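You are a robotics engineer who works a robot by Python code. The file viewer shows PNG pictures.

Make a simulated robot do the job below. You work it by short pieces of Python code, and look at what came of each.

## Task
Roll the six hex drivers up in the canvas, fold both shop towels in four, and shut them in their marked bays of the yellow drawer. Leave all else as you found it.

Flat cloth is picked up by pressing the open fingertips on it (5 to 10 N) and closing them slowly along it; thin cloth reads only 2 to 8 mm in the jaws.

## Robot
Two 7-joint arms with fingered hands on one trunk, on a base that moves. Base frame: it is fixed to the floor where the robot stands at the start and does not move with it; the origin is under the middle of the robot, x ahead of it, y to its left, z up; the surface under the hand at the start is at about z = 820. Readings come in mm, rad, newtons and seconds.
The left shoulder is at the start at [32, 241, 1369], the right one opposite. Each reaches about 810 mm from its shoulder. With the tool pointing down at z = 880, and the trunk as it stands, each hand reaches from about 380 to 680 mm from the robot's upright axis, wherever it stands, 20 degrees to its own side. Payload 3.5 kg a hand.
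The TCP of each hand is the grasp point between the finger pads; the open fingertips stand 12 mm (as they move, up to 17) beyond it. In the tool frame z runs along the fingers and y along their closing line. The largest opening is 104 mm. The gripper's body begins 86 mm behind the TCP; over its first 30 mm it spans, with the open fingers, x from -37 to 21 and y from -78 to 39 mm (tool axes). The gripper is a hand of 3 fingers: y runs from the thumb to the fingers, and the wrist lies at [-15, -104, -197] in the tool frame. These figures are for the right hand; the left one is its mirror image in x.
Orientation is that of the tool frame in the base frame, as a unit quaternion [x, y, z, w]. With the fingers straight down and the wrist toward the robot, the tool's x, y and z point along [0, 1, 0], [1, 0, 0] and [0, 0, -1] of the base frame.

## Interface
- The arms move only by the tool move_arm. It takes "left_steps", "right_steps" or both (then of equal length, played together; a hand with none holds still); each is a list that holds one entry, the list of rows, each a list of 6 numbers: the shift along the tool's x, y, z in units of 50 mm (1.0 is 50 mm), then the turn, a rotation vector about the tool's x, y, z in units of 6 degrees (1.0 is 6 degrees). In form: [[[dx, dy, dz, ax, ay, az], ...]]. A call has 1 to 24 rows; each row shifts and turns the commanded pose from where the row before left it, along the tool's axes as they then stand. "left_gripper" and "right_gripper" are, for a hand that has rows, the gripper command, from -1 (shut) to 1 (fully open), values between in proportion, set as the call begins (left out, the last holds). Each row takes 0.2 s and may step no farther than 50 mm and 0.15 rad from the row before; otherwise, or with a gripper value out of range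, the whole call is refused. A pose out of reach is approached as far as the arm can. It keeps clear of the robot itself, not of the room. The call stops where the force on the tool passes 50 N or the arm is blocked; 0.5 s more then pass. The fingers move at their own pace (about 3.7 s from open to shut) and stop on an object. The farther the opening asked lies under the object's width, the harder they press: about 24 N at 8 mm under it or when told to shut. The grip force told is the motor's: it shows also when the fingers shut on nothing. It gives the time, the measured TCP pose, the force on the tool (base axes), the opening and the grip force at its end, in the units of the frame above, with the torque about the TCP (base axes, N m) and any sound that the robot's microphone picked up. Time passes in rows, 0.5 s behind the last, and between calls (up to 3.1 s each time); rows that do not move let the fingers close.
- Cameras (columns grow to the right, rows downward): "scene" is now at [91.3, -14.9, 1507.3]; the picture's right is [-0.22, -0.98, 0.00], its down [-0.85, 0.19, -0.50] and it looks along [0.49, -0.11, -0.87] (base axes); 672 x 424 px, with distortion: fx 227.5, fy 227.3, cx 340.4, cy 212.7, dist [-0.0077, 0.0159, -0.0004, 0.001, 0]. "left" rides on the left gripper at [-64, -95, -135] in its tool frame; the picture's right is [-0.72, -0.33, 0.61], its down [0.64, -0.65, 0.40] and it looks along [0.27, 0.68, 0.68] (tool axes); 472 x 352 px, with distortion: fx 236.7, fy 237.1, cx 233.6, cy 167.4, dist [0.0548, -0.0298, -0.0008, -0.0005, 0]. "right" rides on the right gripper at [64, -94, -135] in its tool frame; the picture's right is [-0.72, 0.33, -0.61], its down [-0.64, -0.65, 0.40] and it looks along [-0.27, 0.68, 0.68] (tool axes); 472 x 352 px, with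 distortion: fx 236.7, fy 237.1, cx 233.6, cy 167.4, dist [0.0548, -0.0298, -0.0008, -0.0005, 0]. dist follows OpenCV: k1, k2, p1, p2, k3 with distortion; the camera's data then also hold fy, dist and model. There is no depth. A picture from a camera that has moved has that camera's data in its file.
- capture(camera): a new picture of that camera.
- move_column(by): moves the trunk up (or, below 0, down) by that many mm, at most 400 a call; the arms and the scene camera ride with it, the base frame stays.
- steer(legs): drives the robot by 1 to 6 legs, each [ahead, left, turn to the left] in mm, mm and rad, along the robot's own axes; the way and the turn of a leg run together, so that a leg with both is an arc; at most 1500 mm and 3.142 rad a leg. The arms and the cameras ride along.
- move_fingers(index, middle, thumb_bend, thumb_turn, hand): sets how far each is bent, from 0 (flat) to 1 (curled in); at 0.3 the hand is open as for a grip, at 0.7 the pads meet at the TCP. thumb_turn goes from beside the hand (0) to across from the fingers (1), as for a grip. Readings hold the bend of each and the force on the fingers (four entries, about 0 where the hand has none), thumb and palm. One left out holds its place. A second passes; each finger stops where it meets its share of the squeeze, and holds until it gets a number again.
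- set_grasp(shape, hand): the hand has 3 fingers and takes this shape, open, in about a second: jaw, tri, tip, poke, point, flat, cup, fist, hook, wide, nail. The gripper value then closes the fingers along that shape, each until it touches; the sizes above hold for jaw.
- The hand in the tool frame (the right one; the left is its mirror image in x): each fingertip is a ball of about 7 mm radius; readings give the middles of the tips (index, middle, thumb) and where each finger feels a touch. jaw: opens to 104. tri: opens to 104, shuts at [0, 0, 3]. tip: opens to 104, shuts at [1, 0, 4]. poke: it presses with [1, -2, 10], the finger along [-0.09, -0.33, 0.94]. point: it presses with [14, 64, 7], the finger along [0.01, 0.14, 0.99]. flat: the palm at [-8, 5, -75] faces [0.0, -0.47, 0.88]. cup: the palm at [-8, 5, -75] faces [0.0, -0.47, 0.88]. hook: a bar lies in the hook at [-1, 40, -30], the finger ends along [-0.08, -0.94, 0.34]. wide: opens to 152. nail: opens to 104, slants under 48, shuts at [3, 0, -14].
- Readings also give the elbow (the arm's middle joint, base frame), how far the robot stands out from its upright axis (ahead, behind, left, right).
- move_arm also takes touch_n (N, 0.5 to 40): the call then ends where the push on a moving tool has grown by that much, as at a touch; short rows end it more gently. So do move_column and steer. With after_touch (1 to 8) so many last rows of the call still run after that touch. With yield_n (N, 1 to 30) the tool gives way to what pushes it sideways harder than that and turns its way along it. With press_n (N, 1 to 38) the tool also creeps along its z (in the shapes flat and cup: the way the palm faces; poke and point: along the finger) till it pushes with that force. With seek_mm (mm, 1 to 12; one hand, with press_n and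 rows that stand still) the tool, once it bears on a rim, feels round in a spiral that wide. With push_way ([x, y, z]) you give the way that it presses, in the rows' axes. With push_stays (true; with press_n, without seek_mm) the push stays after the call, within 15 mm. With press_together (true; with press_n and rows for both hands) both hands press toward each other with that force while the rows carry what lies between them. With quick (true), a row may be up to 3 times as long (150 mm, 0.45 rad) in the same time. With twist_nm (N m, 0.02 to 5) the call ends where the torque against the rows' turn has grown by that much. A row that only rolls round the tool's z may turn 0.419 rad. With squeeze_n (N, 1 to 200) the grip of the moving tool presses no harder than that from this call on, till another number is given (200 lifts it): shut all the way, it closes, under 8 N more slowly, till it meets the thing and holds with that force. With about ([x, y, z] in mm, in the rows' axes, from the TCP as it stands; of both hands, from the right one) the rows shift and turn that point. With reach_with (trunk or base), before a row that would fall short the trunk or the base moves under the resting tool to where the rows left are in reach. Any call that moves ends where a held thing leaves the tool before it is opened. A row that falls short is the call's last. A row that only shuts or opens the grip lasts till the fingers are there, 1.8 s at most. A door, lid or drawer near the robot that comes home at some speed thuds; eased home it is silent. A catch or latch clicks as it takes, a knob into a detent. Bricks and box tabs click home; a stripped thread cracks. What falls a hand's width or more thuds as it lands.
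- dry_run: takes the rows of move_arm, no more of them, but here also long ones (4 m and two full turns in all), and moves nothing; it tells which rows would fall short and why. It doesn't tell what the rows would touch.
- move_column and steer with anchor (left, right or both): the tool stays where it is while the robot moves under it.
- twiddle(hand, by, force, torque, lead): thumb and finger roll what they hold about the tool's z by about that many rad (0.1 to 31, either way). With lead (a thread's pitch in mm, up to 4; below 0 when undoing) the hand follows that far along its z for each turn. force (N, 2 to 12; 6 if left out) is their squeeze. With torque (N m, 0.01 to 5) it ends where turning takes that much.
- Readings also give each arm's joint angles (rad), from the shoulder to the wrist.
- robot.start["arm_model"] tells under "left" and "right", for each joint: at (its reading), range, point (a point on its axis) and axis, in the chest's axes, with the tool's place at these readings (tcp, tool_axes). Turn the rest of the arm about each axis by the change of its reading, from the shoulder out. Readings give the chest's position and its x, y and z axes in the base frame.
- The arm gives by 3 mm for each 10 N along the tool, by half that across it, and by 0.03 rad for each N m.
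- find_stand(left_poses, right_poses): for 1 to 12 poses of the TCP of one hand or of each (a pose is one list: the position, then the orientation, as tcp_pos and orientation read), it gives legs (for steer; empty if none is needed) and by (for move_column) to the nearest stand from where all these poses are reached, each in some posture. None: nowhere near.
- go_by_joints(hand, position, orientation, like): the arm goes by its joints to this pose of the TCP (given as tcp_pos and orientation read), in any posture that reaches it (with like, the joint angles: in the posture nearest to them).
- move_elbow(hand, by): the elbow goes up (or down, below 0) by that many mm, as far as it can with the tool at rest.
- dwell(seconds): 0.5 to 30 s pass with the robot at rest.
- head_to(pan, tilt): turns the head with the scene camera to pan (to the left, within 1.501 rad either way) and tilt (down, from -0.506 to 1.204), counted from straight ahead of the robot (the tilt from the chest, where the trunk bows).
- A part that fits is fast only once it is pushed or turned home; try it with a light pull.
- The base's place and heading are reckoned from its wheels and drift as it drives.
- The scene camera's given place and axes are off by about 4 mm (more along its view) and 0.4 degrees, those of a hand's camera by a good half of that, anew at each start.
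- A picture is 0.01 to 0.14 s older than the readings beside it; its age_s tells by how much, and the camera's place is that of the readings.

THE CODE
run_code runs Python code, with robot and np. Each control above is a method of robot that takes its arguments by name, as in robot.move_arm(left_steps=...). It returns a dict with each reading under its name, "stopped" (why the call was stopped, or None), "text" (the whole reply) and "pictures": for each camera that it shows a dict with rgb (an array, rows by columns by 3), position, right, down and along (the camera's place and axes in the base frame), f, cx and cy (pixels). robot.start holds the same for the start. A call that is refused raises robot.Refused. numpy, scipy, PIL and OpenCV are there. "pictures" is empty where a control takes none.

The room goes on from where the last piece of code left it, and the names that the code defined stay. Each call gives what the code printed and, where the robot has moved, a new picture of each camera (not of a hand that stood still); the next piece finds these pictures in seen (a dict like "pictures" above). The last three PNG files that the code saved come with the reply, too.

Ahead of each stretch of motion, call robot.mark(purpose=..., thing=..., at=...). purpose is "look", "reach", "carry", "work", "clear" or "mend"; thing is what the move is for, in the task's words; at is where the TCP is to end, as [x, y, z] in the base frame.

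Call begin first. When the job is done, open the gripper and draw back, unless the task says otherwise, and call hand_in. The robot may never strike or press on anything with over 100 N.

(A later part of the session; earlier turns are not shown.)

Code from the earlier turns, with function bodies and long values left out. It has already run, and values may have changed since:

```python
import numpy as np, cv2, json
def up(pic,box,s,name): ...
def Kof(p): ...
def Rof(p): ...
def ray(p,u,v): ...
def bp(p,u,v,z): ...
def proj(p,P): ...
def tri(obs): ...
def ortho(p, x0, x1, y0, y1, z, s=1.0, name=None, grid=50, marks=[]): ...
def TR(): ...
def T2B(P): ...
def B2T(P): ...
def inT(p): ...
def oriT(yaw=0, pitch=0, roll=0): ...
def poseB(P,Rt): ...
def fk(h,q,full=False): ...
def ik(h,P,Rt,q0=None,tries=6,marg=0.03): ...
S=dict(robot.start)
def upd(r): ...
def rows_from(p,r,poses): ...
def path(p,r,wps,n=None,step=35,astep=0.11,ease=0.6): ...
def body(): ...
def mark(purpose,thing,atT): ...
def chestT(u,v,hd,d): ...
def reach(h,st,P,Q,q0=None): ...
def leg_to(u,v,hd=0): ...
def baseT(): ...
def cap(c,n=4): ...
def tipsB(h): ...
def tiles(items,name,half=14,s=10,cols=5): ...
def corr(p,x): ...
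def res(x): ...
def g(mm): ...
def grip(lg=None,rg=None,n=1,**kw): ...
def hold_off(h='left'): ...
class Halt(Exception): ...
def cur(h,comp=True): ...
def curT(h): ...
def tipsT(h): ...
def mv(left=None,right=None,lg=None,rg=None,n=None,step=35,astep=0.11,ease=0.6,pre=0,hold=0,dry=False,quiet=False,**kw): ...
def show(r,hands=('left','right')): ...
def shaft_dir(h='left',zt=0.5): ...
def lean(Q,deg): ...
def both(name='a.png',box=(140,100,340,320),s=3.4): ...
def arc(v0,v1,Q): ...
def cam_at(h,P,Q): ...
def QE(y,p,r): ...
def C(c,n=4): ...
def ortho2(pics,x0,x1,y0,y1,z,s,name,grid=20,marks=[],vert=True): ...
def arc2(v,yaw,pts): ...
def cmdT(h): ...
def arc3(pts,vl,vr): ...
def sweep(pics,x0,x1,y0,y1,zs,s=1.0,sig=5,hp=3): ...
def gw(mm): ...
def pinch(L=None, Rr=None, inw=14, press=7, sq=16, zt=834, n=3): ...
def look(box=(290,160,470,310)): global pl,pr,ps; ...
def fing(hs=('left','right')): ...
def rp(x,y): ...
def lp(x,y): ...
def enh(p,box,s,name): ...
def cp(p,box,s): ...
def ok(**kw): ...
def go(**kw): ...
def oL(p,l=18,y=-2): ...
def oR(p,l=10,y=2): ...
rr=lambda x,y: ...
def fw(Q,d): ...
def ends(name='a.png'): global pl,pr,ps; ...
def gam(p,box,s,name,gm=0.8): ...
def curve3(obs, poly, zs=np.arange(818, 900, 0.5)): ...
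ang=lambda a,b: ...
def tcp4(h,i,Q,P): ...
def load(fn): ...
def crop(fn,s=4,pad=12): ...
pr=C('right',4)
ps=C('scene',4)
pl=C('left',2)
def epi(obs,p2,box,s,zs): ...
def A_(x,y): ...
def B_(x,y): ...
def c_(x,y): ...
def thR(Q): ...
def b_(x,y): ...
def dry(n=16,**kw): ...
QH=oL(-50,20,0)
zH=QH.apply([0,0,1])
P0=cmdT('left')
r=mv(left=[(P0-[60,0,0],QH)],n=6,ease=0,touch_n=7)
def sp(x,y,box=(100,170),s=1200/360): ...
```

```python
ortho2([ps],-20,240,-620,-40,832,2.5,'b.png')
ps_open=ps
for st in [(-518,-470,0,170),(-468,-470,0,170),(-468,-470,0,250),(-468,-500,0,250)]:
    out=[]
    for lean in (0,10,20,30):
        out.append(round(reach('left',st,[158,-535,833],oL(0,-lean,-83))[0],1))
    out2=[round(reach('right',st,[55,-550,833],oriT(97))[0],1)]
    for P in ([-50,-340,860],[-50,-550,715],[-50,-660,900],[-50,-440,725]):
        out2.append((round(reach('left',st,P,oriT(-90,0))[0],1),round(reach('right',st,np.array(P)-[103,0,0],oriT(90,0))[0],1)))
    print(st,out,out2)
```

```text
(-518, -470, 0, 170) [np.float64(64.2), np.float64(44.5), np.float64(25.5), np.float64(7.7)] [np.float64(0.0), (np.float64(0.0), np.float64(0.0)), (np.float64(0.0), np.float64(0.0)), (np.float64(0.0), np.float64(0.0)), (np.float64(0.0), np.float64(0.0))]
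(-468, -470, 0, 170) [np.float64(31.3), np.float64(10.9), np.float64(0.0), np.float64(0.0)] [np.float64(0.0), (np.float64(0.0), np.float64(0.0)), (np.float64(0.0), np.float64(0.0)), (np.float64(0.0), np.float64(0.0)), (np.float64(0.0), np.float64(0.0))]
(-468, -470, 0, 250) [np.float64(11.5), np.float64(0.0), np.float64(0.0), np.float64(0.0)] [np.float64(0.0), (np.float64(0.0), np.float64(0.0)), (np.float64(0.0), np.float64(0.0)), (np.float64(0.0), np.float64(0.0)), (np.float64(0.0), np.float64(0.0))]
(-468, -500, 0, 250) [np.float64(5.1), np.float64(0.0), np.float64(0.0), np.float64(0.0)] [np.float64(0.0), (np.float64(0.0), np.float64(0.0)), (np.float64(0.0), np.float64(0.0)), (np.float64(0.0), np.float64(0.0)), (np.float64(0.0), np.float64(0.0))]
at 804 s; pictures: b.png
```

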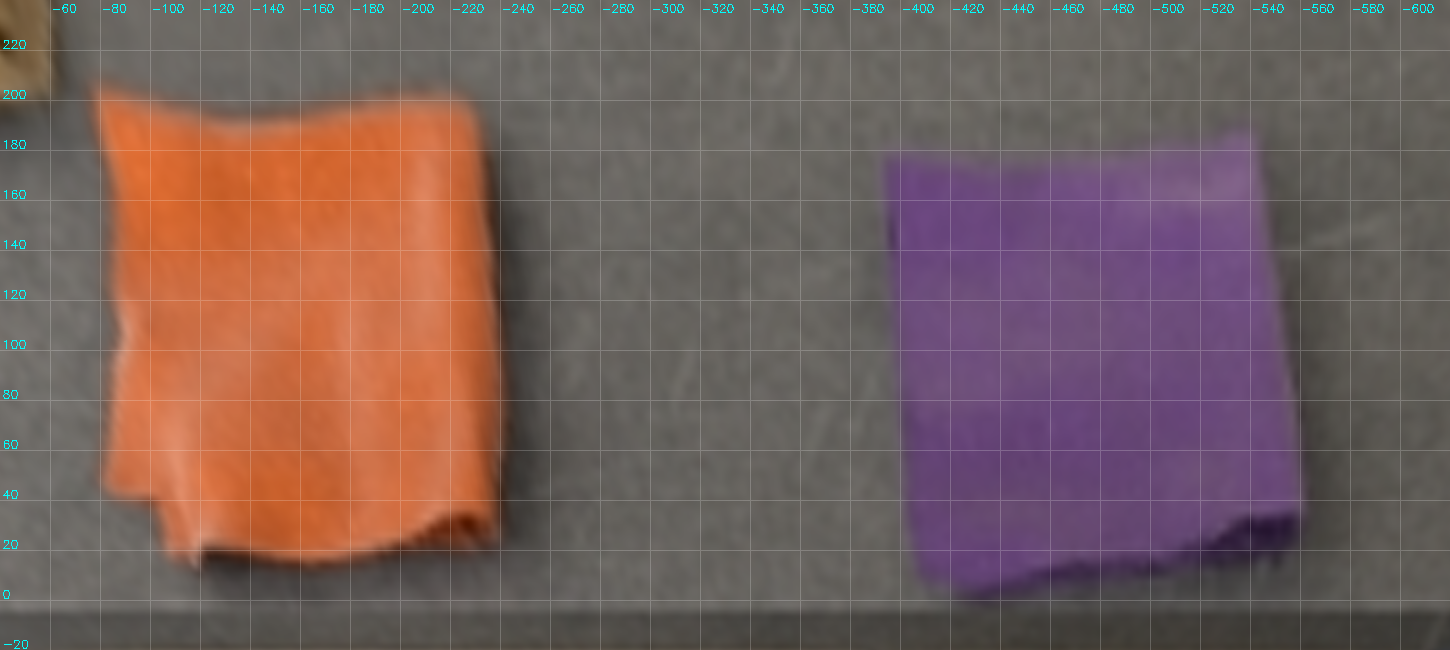

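```python
mark('clear','yellow drawer handle',[-290,-250,800])
try: mv(left=[],lg=gw(36),n=4,quiet=True)
except Halt as e: print(e)
P=cmdT('left')
W=[(P-32*zH+[0,8,0],QH),([-295,-245,815],oL(-42,16,-10)),([-200,-290,900],oL(-20,0,-45)),([-20,-420,930],oL(0,-20,-83))]
go(left=W,n=20,ease=0.5)
look((100,130,460,370))
```

```text
left hand would fall short: row 9, 10, 11, 12, 14 (row 9: joint 4 at its end (1 is at the shoulder); short by 15.0 mm and 0.07 rad; another posture of the arm reaches the last pose; with reach_with the robot looks for a place from which the rows are in reach)
Traceback (most recent call last):
  File "code281", line 6, in <module>
    go(left=W,n=20,ease=0.5)
    ~~^^^^^^^^^^^^^^^^^^^^^^
  File "code121", line 10, in go
    ok(**kw); return mv(**kw)
    ~~^^^^^^
  File "code121", line 8, in ok
    print(r['text'].split('\n')[0]); raise Halt('dry')
                                     ^^^^^^^^^^^^^^^^^
Halt: dry
at 806 s; pictures: scene, left
```

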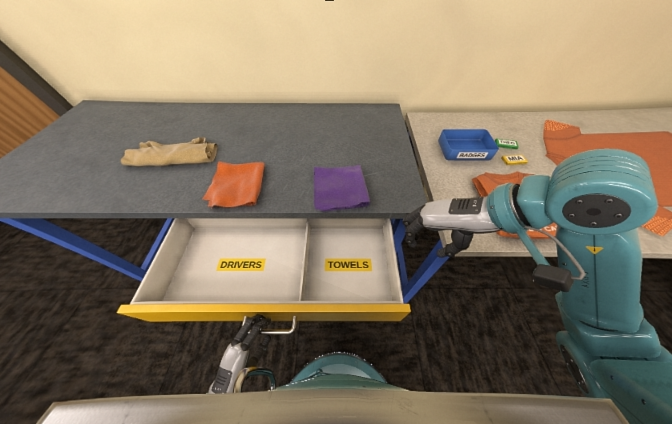

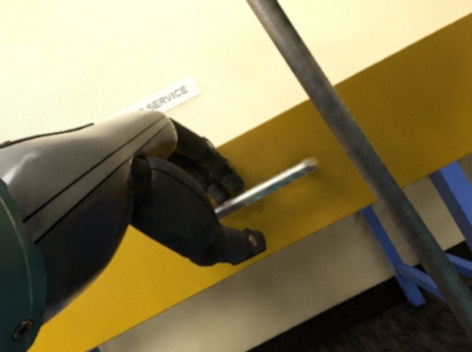

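```python
P=cmdT('left')
W=[(P-32*zH+[0,8,0],QH),([-290,-240,822],oL(-46,20,-5)),([-190,-245,838],oL(-35,14,-20)),([-85,-320,865],oL(-15,-3,-52)),([0,-430,905],oL(0,-20,-83))]
go(left=W,n=22,ease=0.5)
look((100,130,460,370))
```

```text
L [   1.3 -430.7  903.3] ypr [-83.    0.3  19.6] F [ 0.9 -0.1 -2.1] gap 35.7 grip 0.1 q [1.23, 0.56, -1.29, 1.76, 1.1, -0.95, -0.42]
at 811 s; pictures: scene, left, a.png, s.png
```

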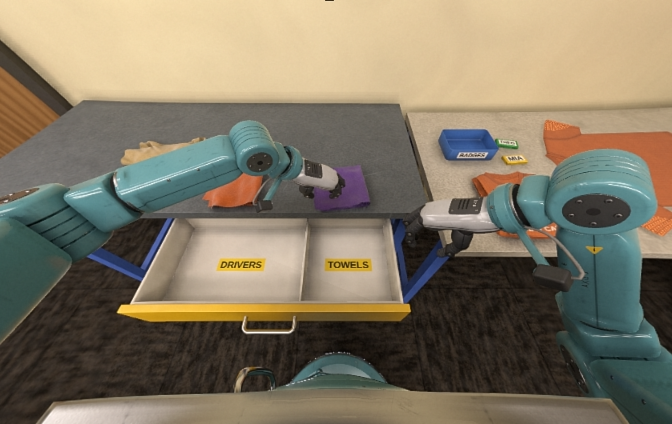

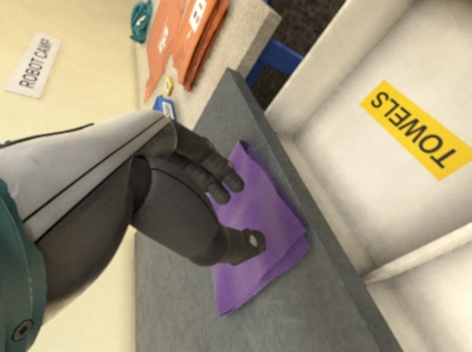

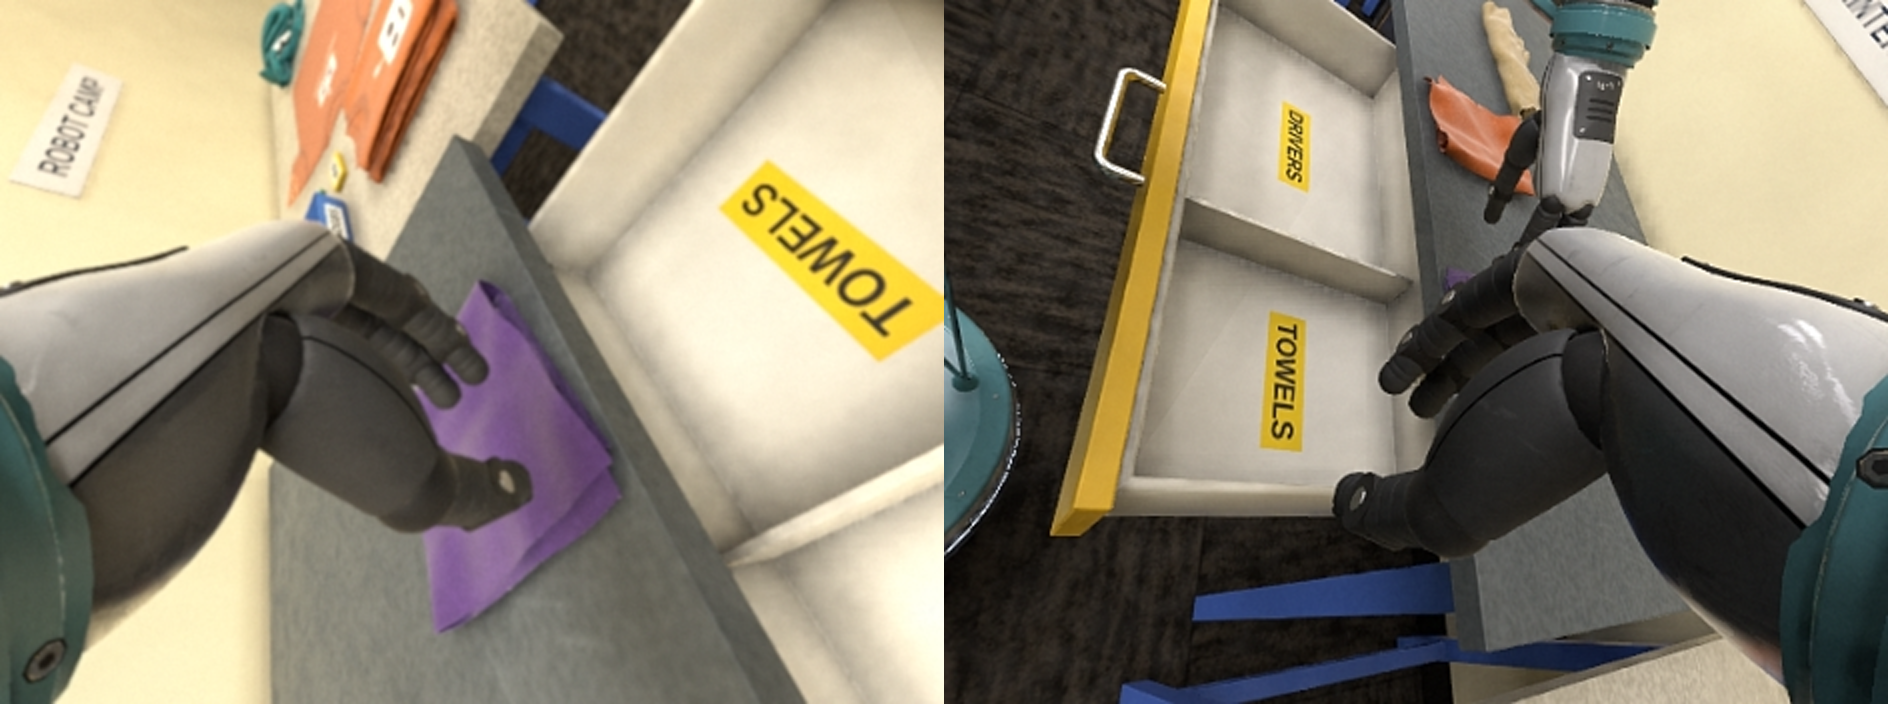

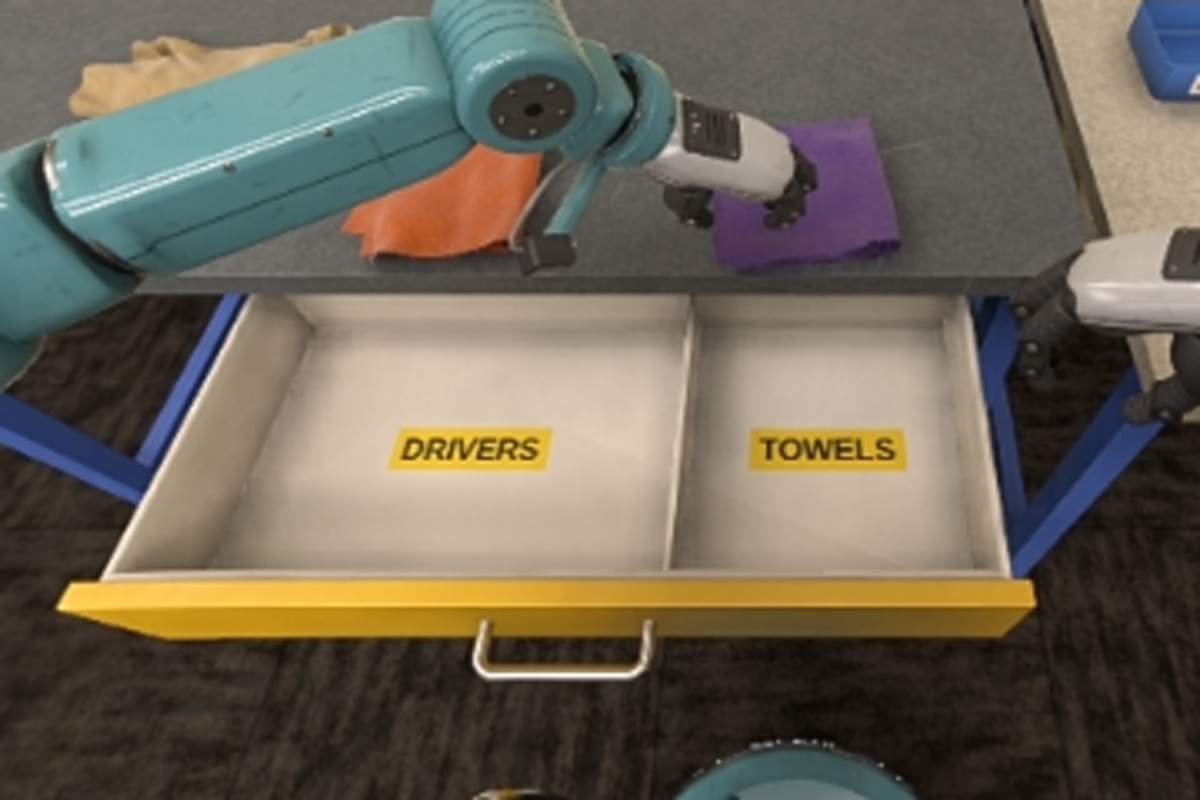

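```python
st=(-518.2,-469.5,0.4,170)
Pt=[-60,-610,940]; Qt=oR(0,-20,97)
e,qt=reach('right',st,Pt,Qt,q0=np.array([1.23,0.7,-1.29,1.76,1.1,-0.95,-0.42])); print(e,qt.round(2))
q0=np.array(S['right_joint angles']); c,Rc=chestT(*st)
for t in np.linspace(0,1,11):
    p,r_=fk('right',q0+(qt-q0)*t); print(round(t,1),(c+Rc@p).round(0),(Rc@r_[:,2]).round(1))
dry(right=[(Pt,Qt)],n=12)
```

```text
1.987131690665915e-05 [ 1.2  0.9 -1.2  2.   1.5 -1.  -0.9]
0.0 [-174. -633.  968.] [ 0.  0. -1.]
0.1 [-195. -563. 1005.] [ 0.1  0.3 -0.9]
0.2 [-225. -512. 1063.] [ 0.1  0.6 -0.8]
0.3 [-238. -485. 1134.] [ 0.1  0.9 -0.5]
0.4 [-215. -477. 1201.] [ 0.1  1.  -0.2]
0.5 [-154. -478. 1238.] [ 0.3  0.9 -0. ]
0.6 [ -75. -486. 1226.] [ 0.6  0.8 -0.1]
0.7 [ -10. -503. 1166.] [ 0.7  0.6 -0.3]
0.8 [  16. -531. 1079.] [ 0.7  0.4 -0.6]
0.9 [  -4. -569.  995.] [ 0.5  0.2 -0.8]
1.0 [ -60. -610.  940.] [ 0.3  0.  -0.9]
every row is in reach
at 811 s; pictures: scene
```

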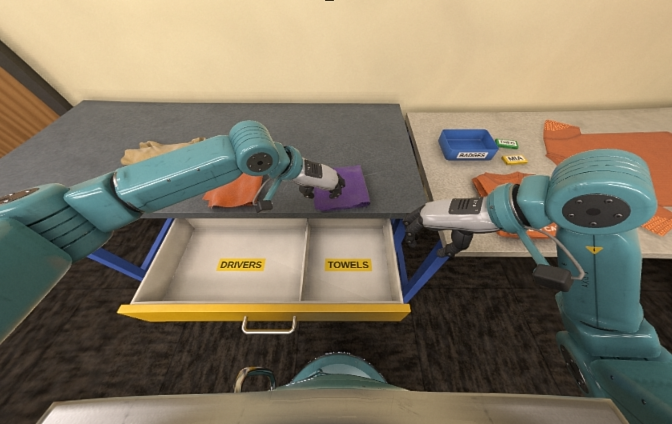

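```python
mark('reach','purple shop towel',[55,-550,836])
r=upd(robot.steer(legs=[leg_to(-470,-480,0)])); print(r['stopped'],baseT())
QLp=oL(0,-20,-83); QRp=oR(0,-20,97)
go(left=[([110,-495,895],QLp),([155,-537,872],QLp)],right=[([-30,-600,925],oR(0,-12,82)),([50,-550,872],QRp)],n=12)
print(B2T(S['right_elbow']))
look((260,130,460,290))
```

```text
None (array([-470.2, -480.4]), np.float64(-0.25177674965156366))
L [ 154.3 -537.4  871.3] ypr [-83.2   0.2  20. ] F [ 1.2  1.1 -1.7] gap 35.7 grip 0.0 q [1.3, 0.04, -1.26, 0.91, 1.26, -0.84, -0.83]
R [  50.8 -550.2  872.2] ypr [ 96.8  -0.3 -20. ] F [ 0.3  1.1 -0.6] gap 36.1 grip 0.0 q [0.73, 0.29, -0.54, 1.64, -2.13, 1.41, 1.99]
[-217.  -794.5  969. ]
at 816 s; pictures: scene, right, left, a.png, s.png
```

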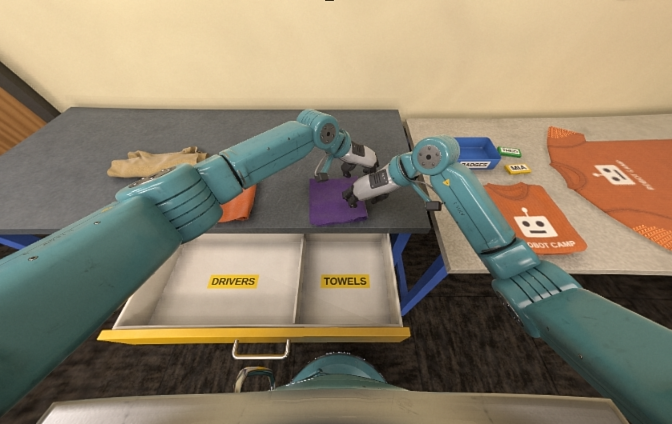

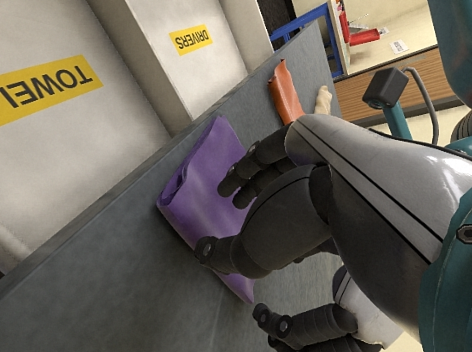

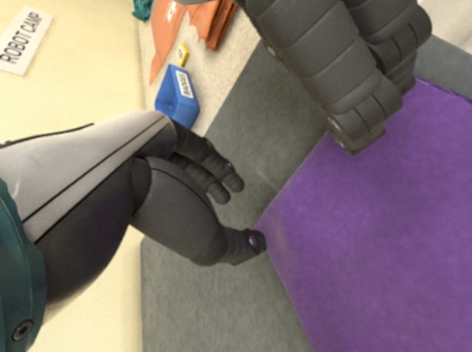

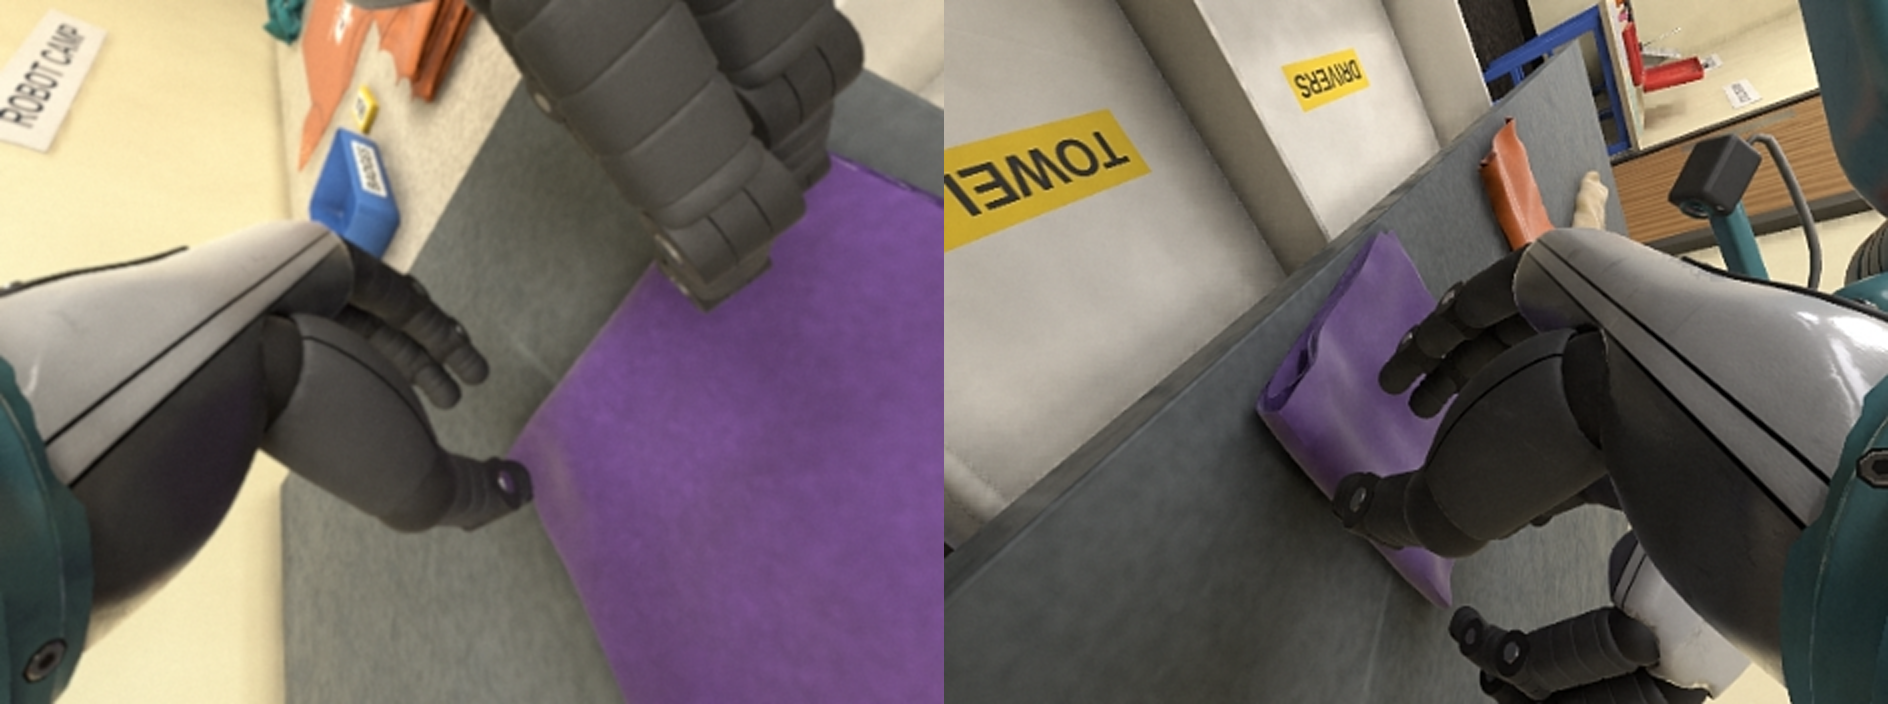

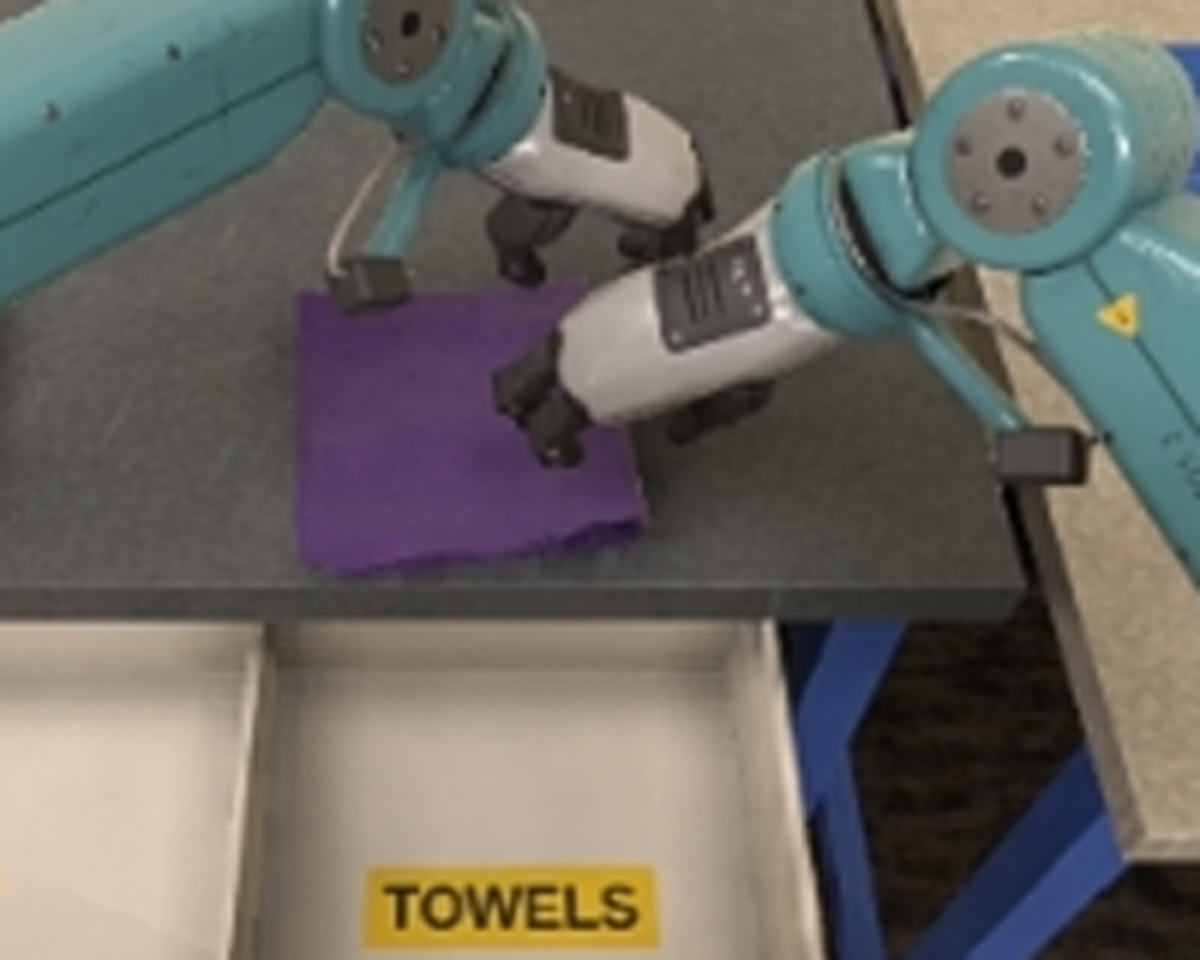

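```python
def sp(x,y,box=(260,130),s=6): return (ps,box[0]+(x+.5)/s-.5,box[1]+(y+.5)/s-.5)
print('near',tri([sp(646,522),rp(1260,408)]))
print('near top',tri([sp(600,520),rp(1315,345)]))
print('far',tri([rp(1450,605),lp(506,457)]))
print([bp(*lp(x,y),832).round(0) for x,y in ((650,268),(580,360),(520,440))])
print('edge',bp(*sp(100,586),820.5),bp(*sp(900,586),820.5))
print('floor',bp(*sp(280,672),686),bp(*sp(728,676),686))
print('wall/div top',bp(*sp(768,622),765),bp(*sp(255,645),741))
print('front',bp(ps,300,329,778),bp(ps,400,329,778))
```

```text
near (array([  27.1, -562.5,  833.6]), [[0.2, 1.0], [3.3, 1.5]])
near top (array([  17. , -539.7,  851.4]), [[0.1, 0.7], [2.1, 1.1]])
far (array([ 186.5, -540.4,  833.6]), [[0.2, 0.1], [0.2, -0.0]])
[array([  83., -558.,  832.]), array([ 128., -551.,  832.]), array([ 176., -543.,  832.])]
edge [   5.5 -317.6  820.5] [   4.1 -675.   820.5]
floor [  35.  -379.6  686. ] [  31.6 -621.   686. ]
wall/div top [  18.5 -627.3  765. ] [  20.4 -374.8  741. ]
front [-234.2 -398.5  778. ] [-235.2 -620.2  778. ]
at 816 s; pictures: none, as the robot has not moved
```

```python
mark('work','purple shop towel',[54,-552,838])
QLp=oL(0,-20,-82); QRp=oR(0,-20,98)
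pinch(L=(157,-538,QLp),Rr=(54,-552,QRp),inw=(-14,14),press=6,sq=14,zt=840,n=4)
PL,PR=curT('left')[0],curT('right')[0]
mv(left=[([PL[0],PL[1]+8,880],QLp)],right=[([PR[0],PR[1]+8,880],QRp)],n=4)
print(S['left_fingertips'],S['right_fingertips'])
look((260,130,460,290))
```

```text
L [ 157.9 -526.3  834.6] ypr [-81.9  -0.1  20. ] F [-2.  -1.8  7.4] gap 0.0 grip 14.1 q [1.24, 0.02, -1.24, 0.81, 1.27, -0.78, -0.92]
R [  56.6 -536.4  835.8] ypr [ 98.    0.1 -20.5] F [4.4 3.1 6.3] gap 0.0 grip 14.3 q [0.72, 0.25, -0.58, 1.52, -2.16, 1.32, 1.9]
left [[-3.6, 5.7, 4.8], [10.7, 7.5, 5.4], [0.5, -10.6, 4.2]]
right [[10.2, -2.3, 2.6], [-10.8, 4.0, 6.0], [-0.4, -12.7, 3.7]]
L [ 158.  -516.3  876.8] ypr [-81.8   0.3  19.9] F [-1.7  0.  -2.1] gap 0.0 grip 8.3 q [1.29, 0.1, -1.23, 0.97, 1.24, -0.87, -0.81]
R [  56.5 -529.2  876.5] ypr [ 97.6   0.1 -19.6] F [ 2.8  0.8 -0.9] gap 0.0 grip 13.9 q [0.78, 0.24, -0.57, 1.58, -2.15, 1.41, 2.0]
[[-3.6, 5.7, 4.8], [11.1, 5.6, 5.0], [0.5, -10.6, 4.2]] [[9.9, -0.3, 3.2], [-10.0, 3.1, 5.8], [-1.2, -12.5, 4.6]]
at 823 s; pictures: scene, right, left, a.png, s.png
```

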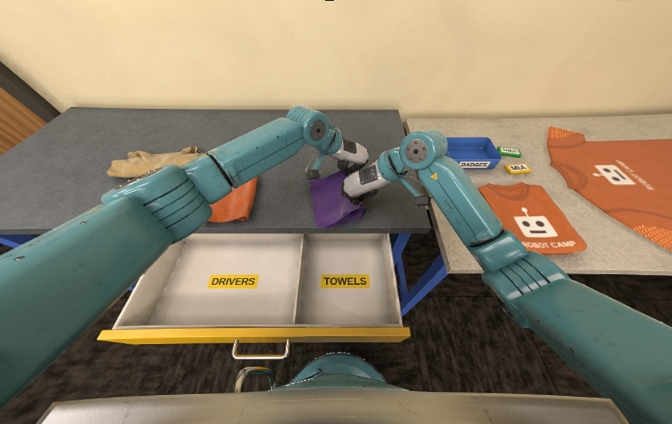

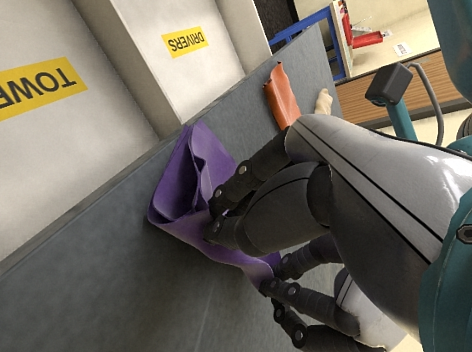

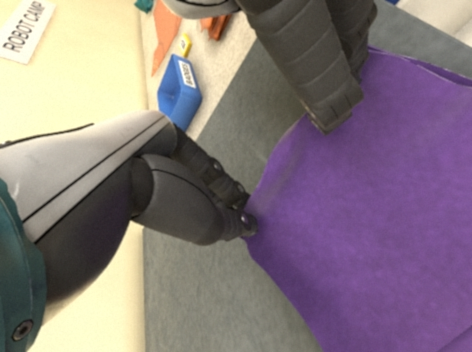

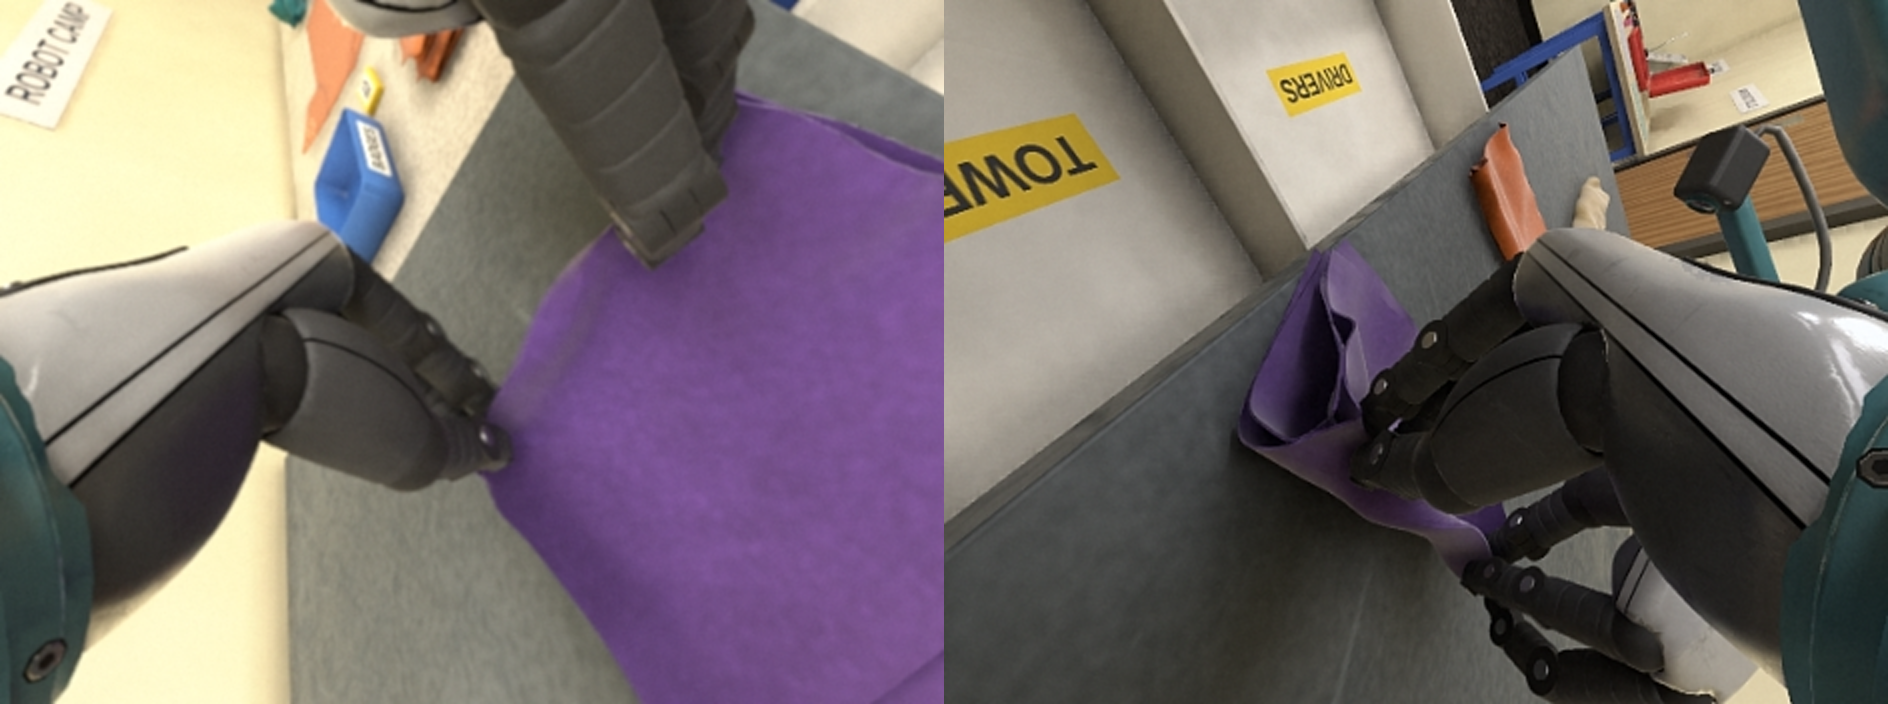

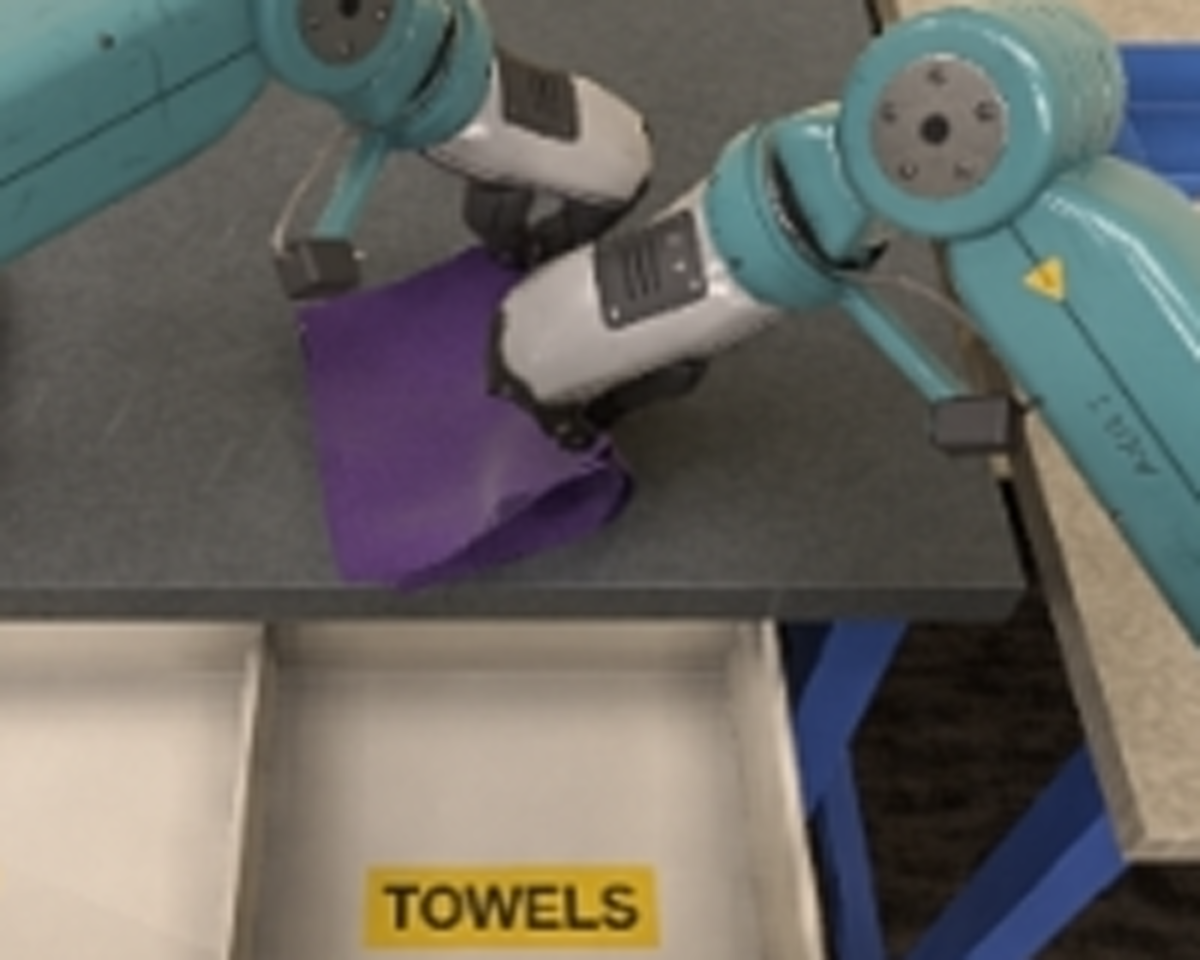

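```python
mark('mend','purple shop towel',[1,-556,850])
QLq=oL(0,-20,-90); QRq=oR(0,-20,90)
go(left=[([156,-536,848],oL(0,-20,-84)),([130,-553,843],oL(0,-20,-88)),([102,-565,842],QLq)],right=[([54,-541,853],oR(0,-20,96)),([28,-550,850],oR(0,-20,92)),([1,-556,850],QRq)],n=10)
look((260,150,460,310))
```

```text
L [ 102.2 -563.8  841.2] ypr [-90.3   0.4  20.4] F [ 1.3 -0.  -1.4] gap 0.0 grip 6.4 q [1.21, 0.07, -1.3, 1.08, 1.2, -0.82, -0.81]
R [   1.3 -556.1  849.6] ypr [ 90.2   0.2 -19.8] F [ 1.   1.4 -1.3] gap 0.0 grip 14.1 q [0.55, 0.36, -0.55, 1.87, -2.27, 1.36, 2.17]
at 826 s; pictures: scene, right, left, a.png, s.png
```

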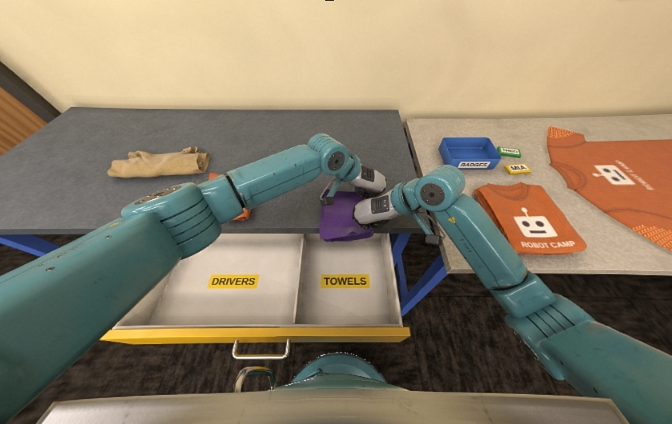

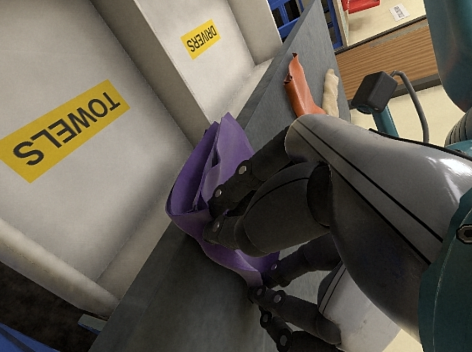

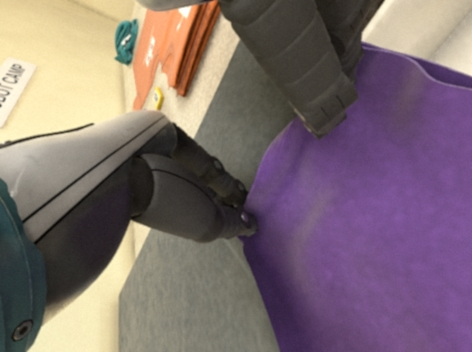

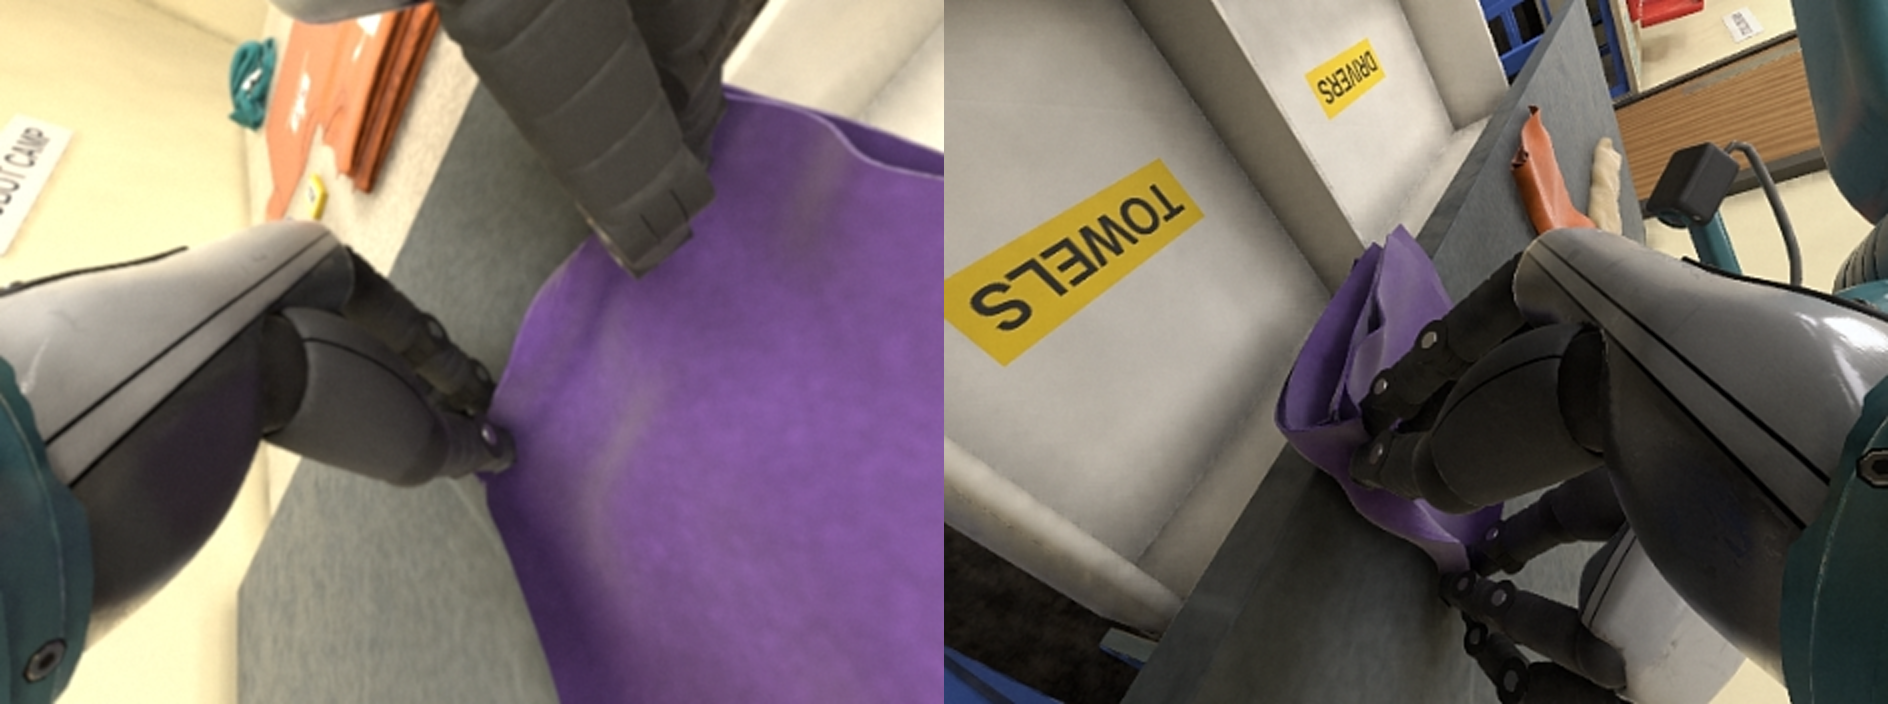

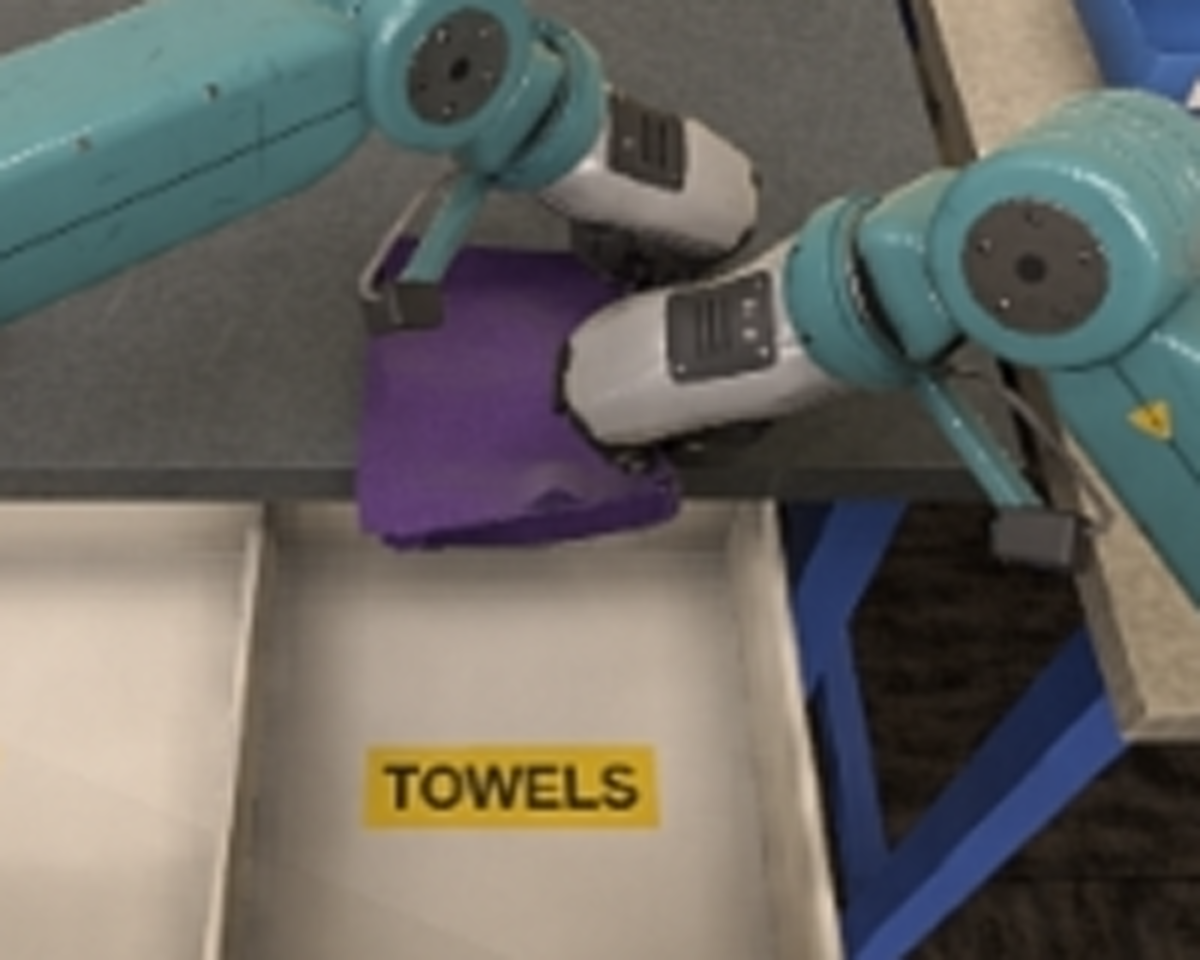

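```python
mark('clear','purple shop towel',[0,-575,890])
try: mv(left=[([102,-574,843],QLq)],right=[([1,-566,850],QRq)],lg=gw(50),rg=gw(50),n=4,quiet=True)
except Halt as e: print(e)
QLe=oL(-45,14,0); QRe=oR(-45,12,0)
mark('reach','purple shop towel near edge',[-70,-555,865])
WL=[([100,-570,885],QLq),([55,-480,910],oL(-12,-10,-62)),([-20,-445,900],oL(-30,5,-28)),([-75,-450,868],QLe)]
WR=[([-2,-575,890],QRq),([-35,-615,905],oR(-12,-10,62)),([-65,-595,895],oR(-30,4,28)),([-75,-558,868],QRe)]
go(left=WL,right=WR,n=20,ease=0.5)
look((260,150,460,310))
```

```text
right hand would fall short: row 18, 19, 20 (row 18: the arm would meet the robot's body; short by 4.0 mm and 0.035 rad; another posture of the arm reaches the last pose; with reach_with the robot looks for a place from which the rows are in reach)
Traceback (most recent call last):
  File "code288", line 8, in <module>
    go(left=WL,right=WR,n=20,ease=0.5)
    ~~^^^^^^^^^^^^^^^^^^^^^^^^^^^^^^^^
  File "code121", line 10, in go
    ok(**kw); return mv(**kw)
    ~~^^^^^^
  File "code121", line 8, in ok
    print(r['text'].split('\n')[0]); raise Halt('dry')
                                     ^^^^^^^^^^^^^^^^^
Halt: dry
at 827 s; pictures: scene, right, left
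```

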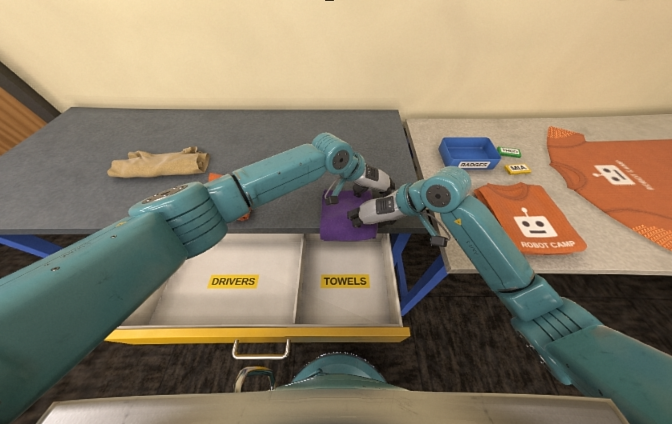

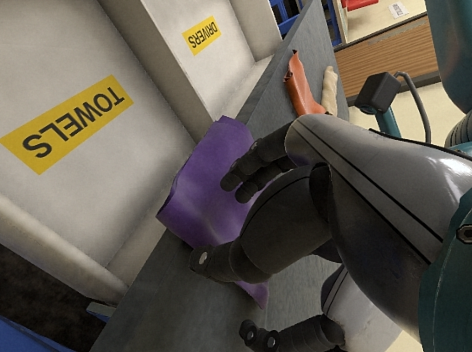

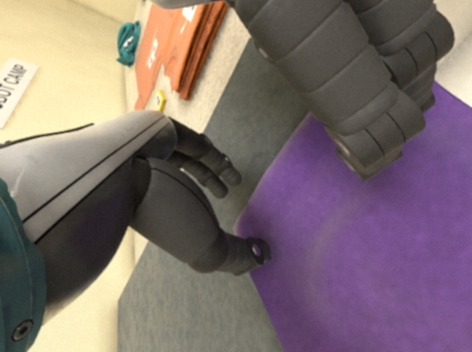

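```python
mv(left=[([100,-570,890],QLq)],right=[([0,-572,895],QRq)],n=4,quiet=True)
r=upd(robot.steer(legs=[leg_to(-550,-500,0)])); print(r['stopped'],baseT())
print(curT('left')[0],curT('right')[0])
WL=[([5,-480,905],oL(-12,-10,-62)),([-40,-445,895],oL(-30,5,-28)),([-70,-450,868],QLe)]
WR=[([-85,-620,900],oR(-12,-10,62)),([-80,-595,890],oR(-30,4,28)),([-70,-558,868],QRe)]
go(left=WL,right=WR,n=17,ease=0.5)
look((260,140,460,300))
```

```text
None (array([-553.2, -500.6]), np.float64(0.26388526596617773))
[  19.1 -586.4  890. ] [ -80.4 -589.1  895. ]
right hand would fall short: row 16, 17, 18, 19 (row 16: the arm would meet the robot's body; short by 4.0 mm and 0.052 rad; another posture of the arm reaches the last pose; with reach_with the robot looks for a place from which the rows are in reach)
Traceback (most recent call last):
  File "code289", line 6, in <module>
    go(left=WL,right=WR,n=17,ease=0.5)
    ~~^^^^^^^^^^^^^^^^^^^^^^^^^^^^^^^^
  File "code121", line 10, in go
    ok(**kw); return mv(**kw)
    ~~^^^^^^
  File "code121", line 8, in ok
    print(r['text'].split('\n')[0]); raise Halt('dry')
                                     ^^^^^^^^^^^^^^^^^
Halt: dry
at 829 s; pictures: scene, right, left
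```

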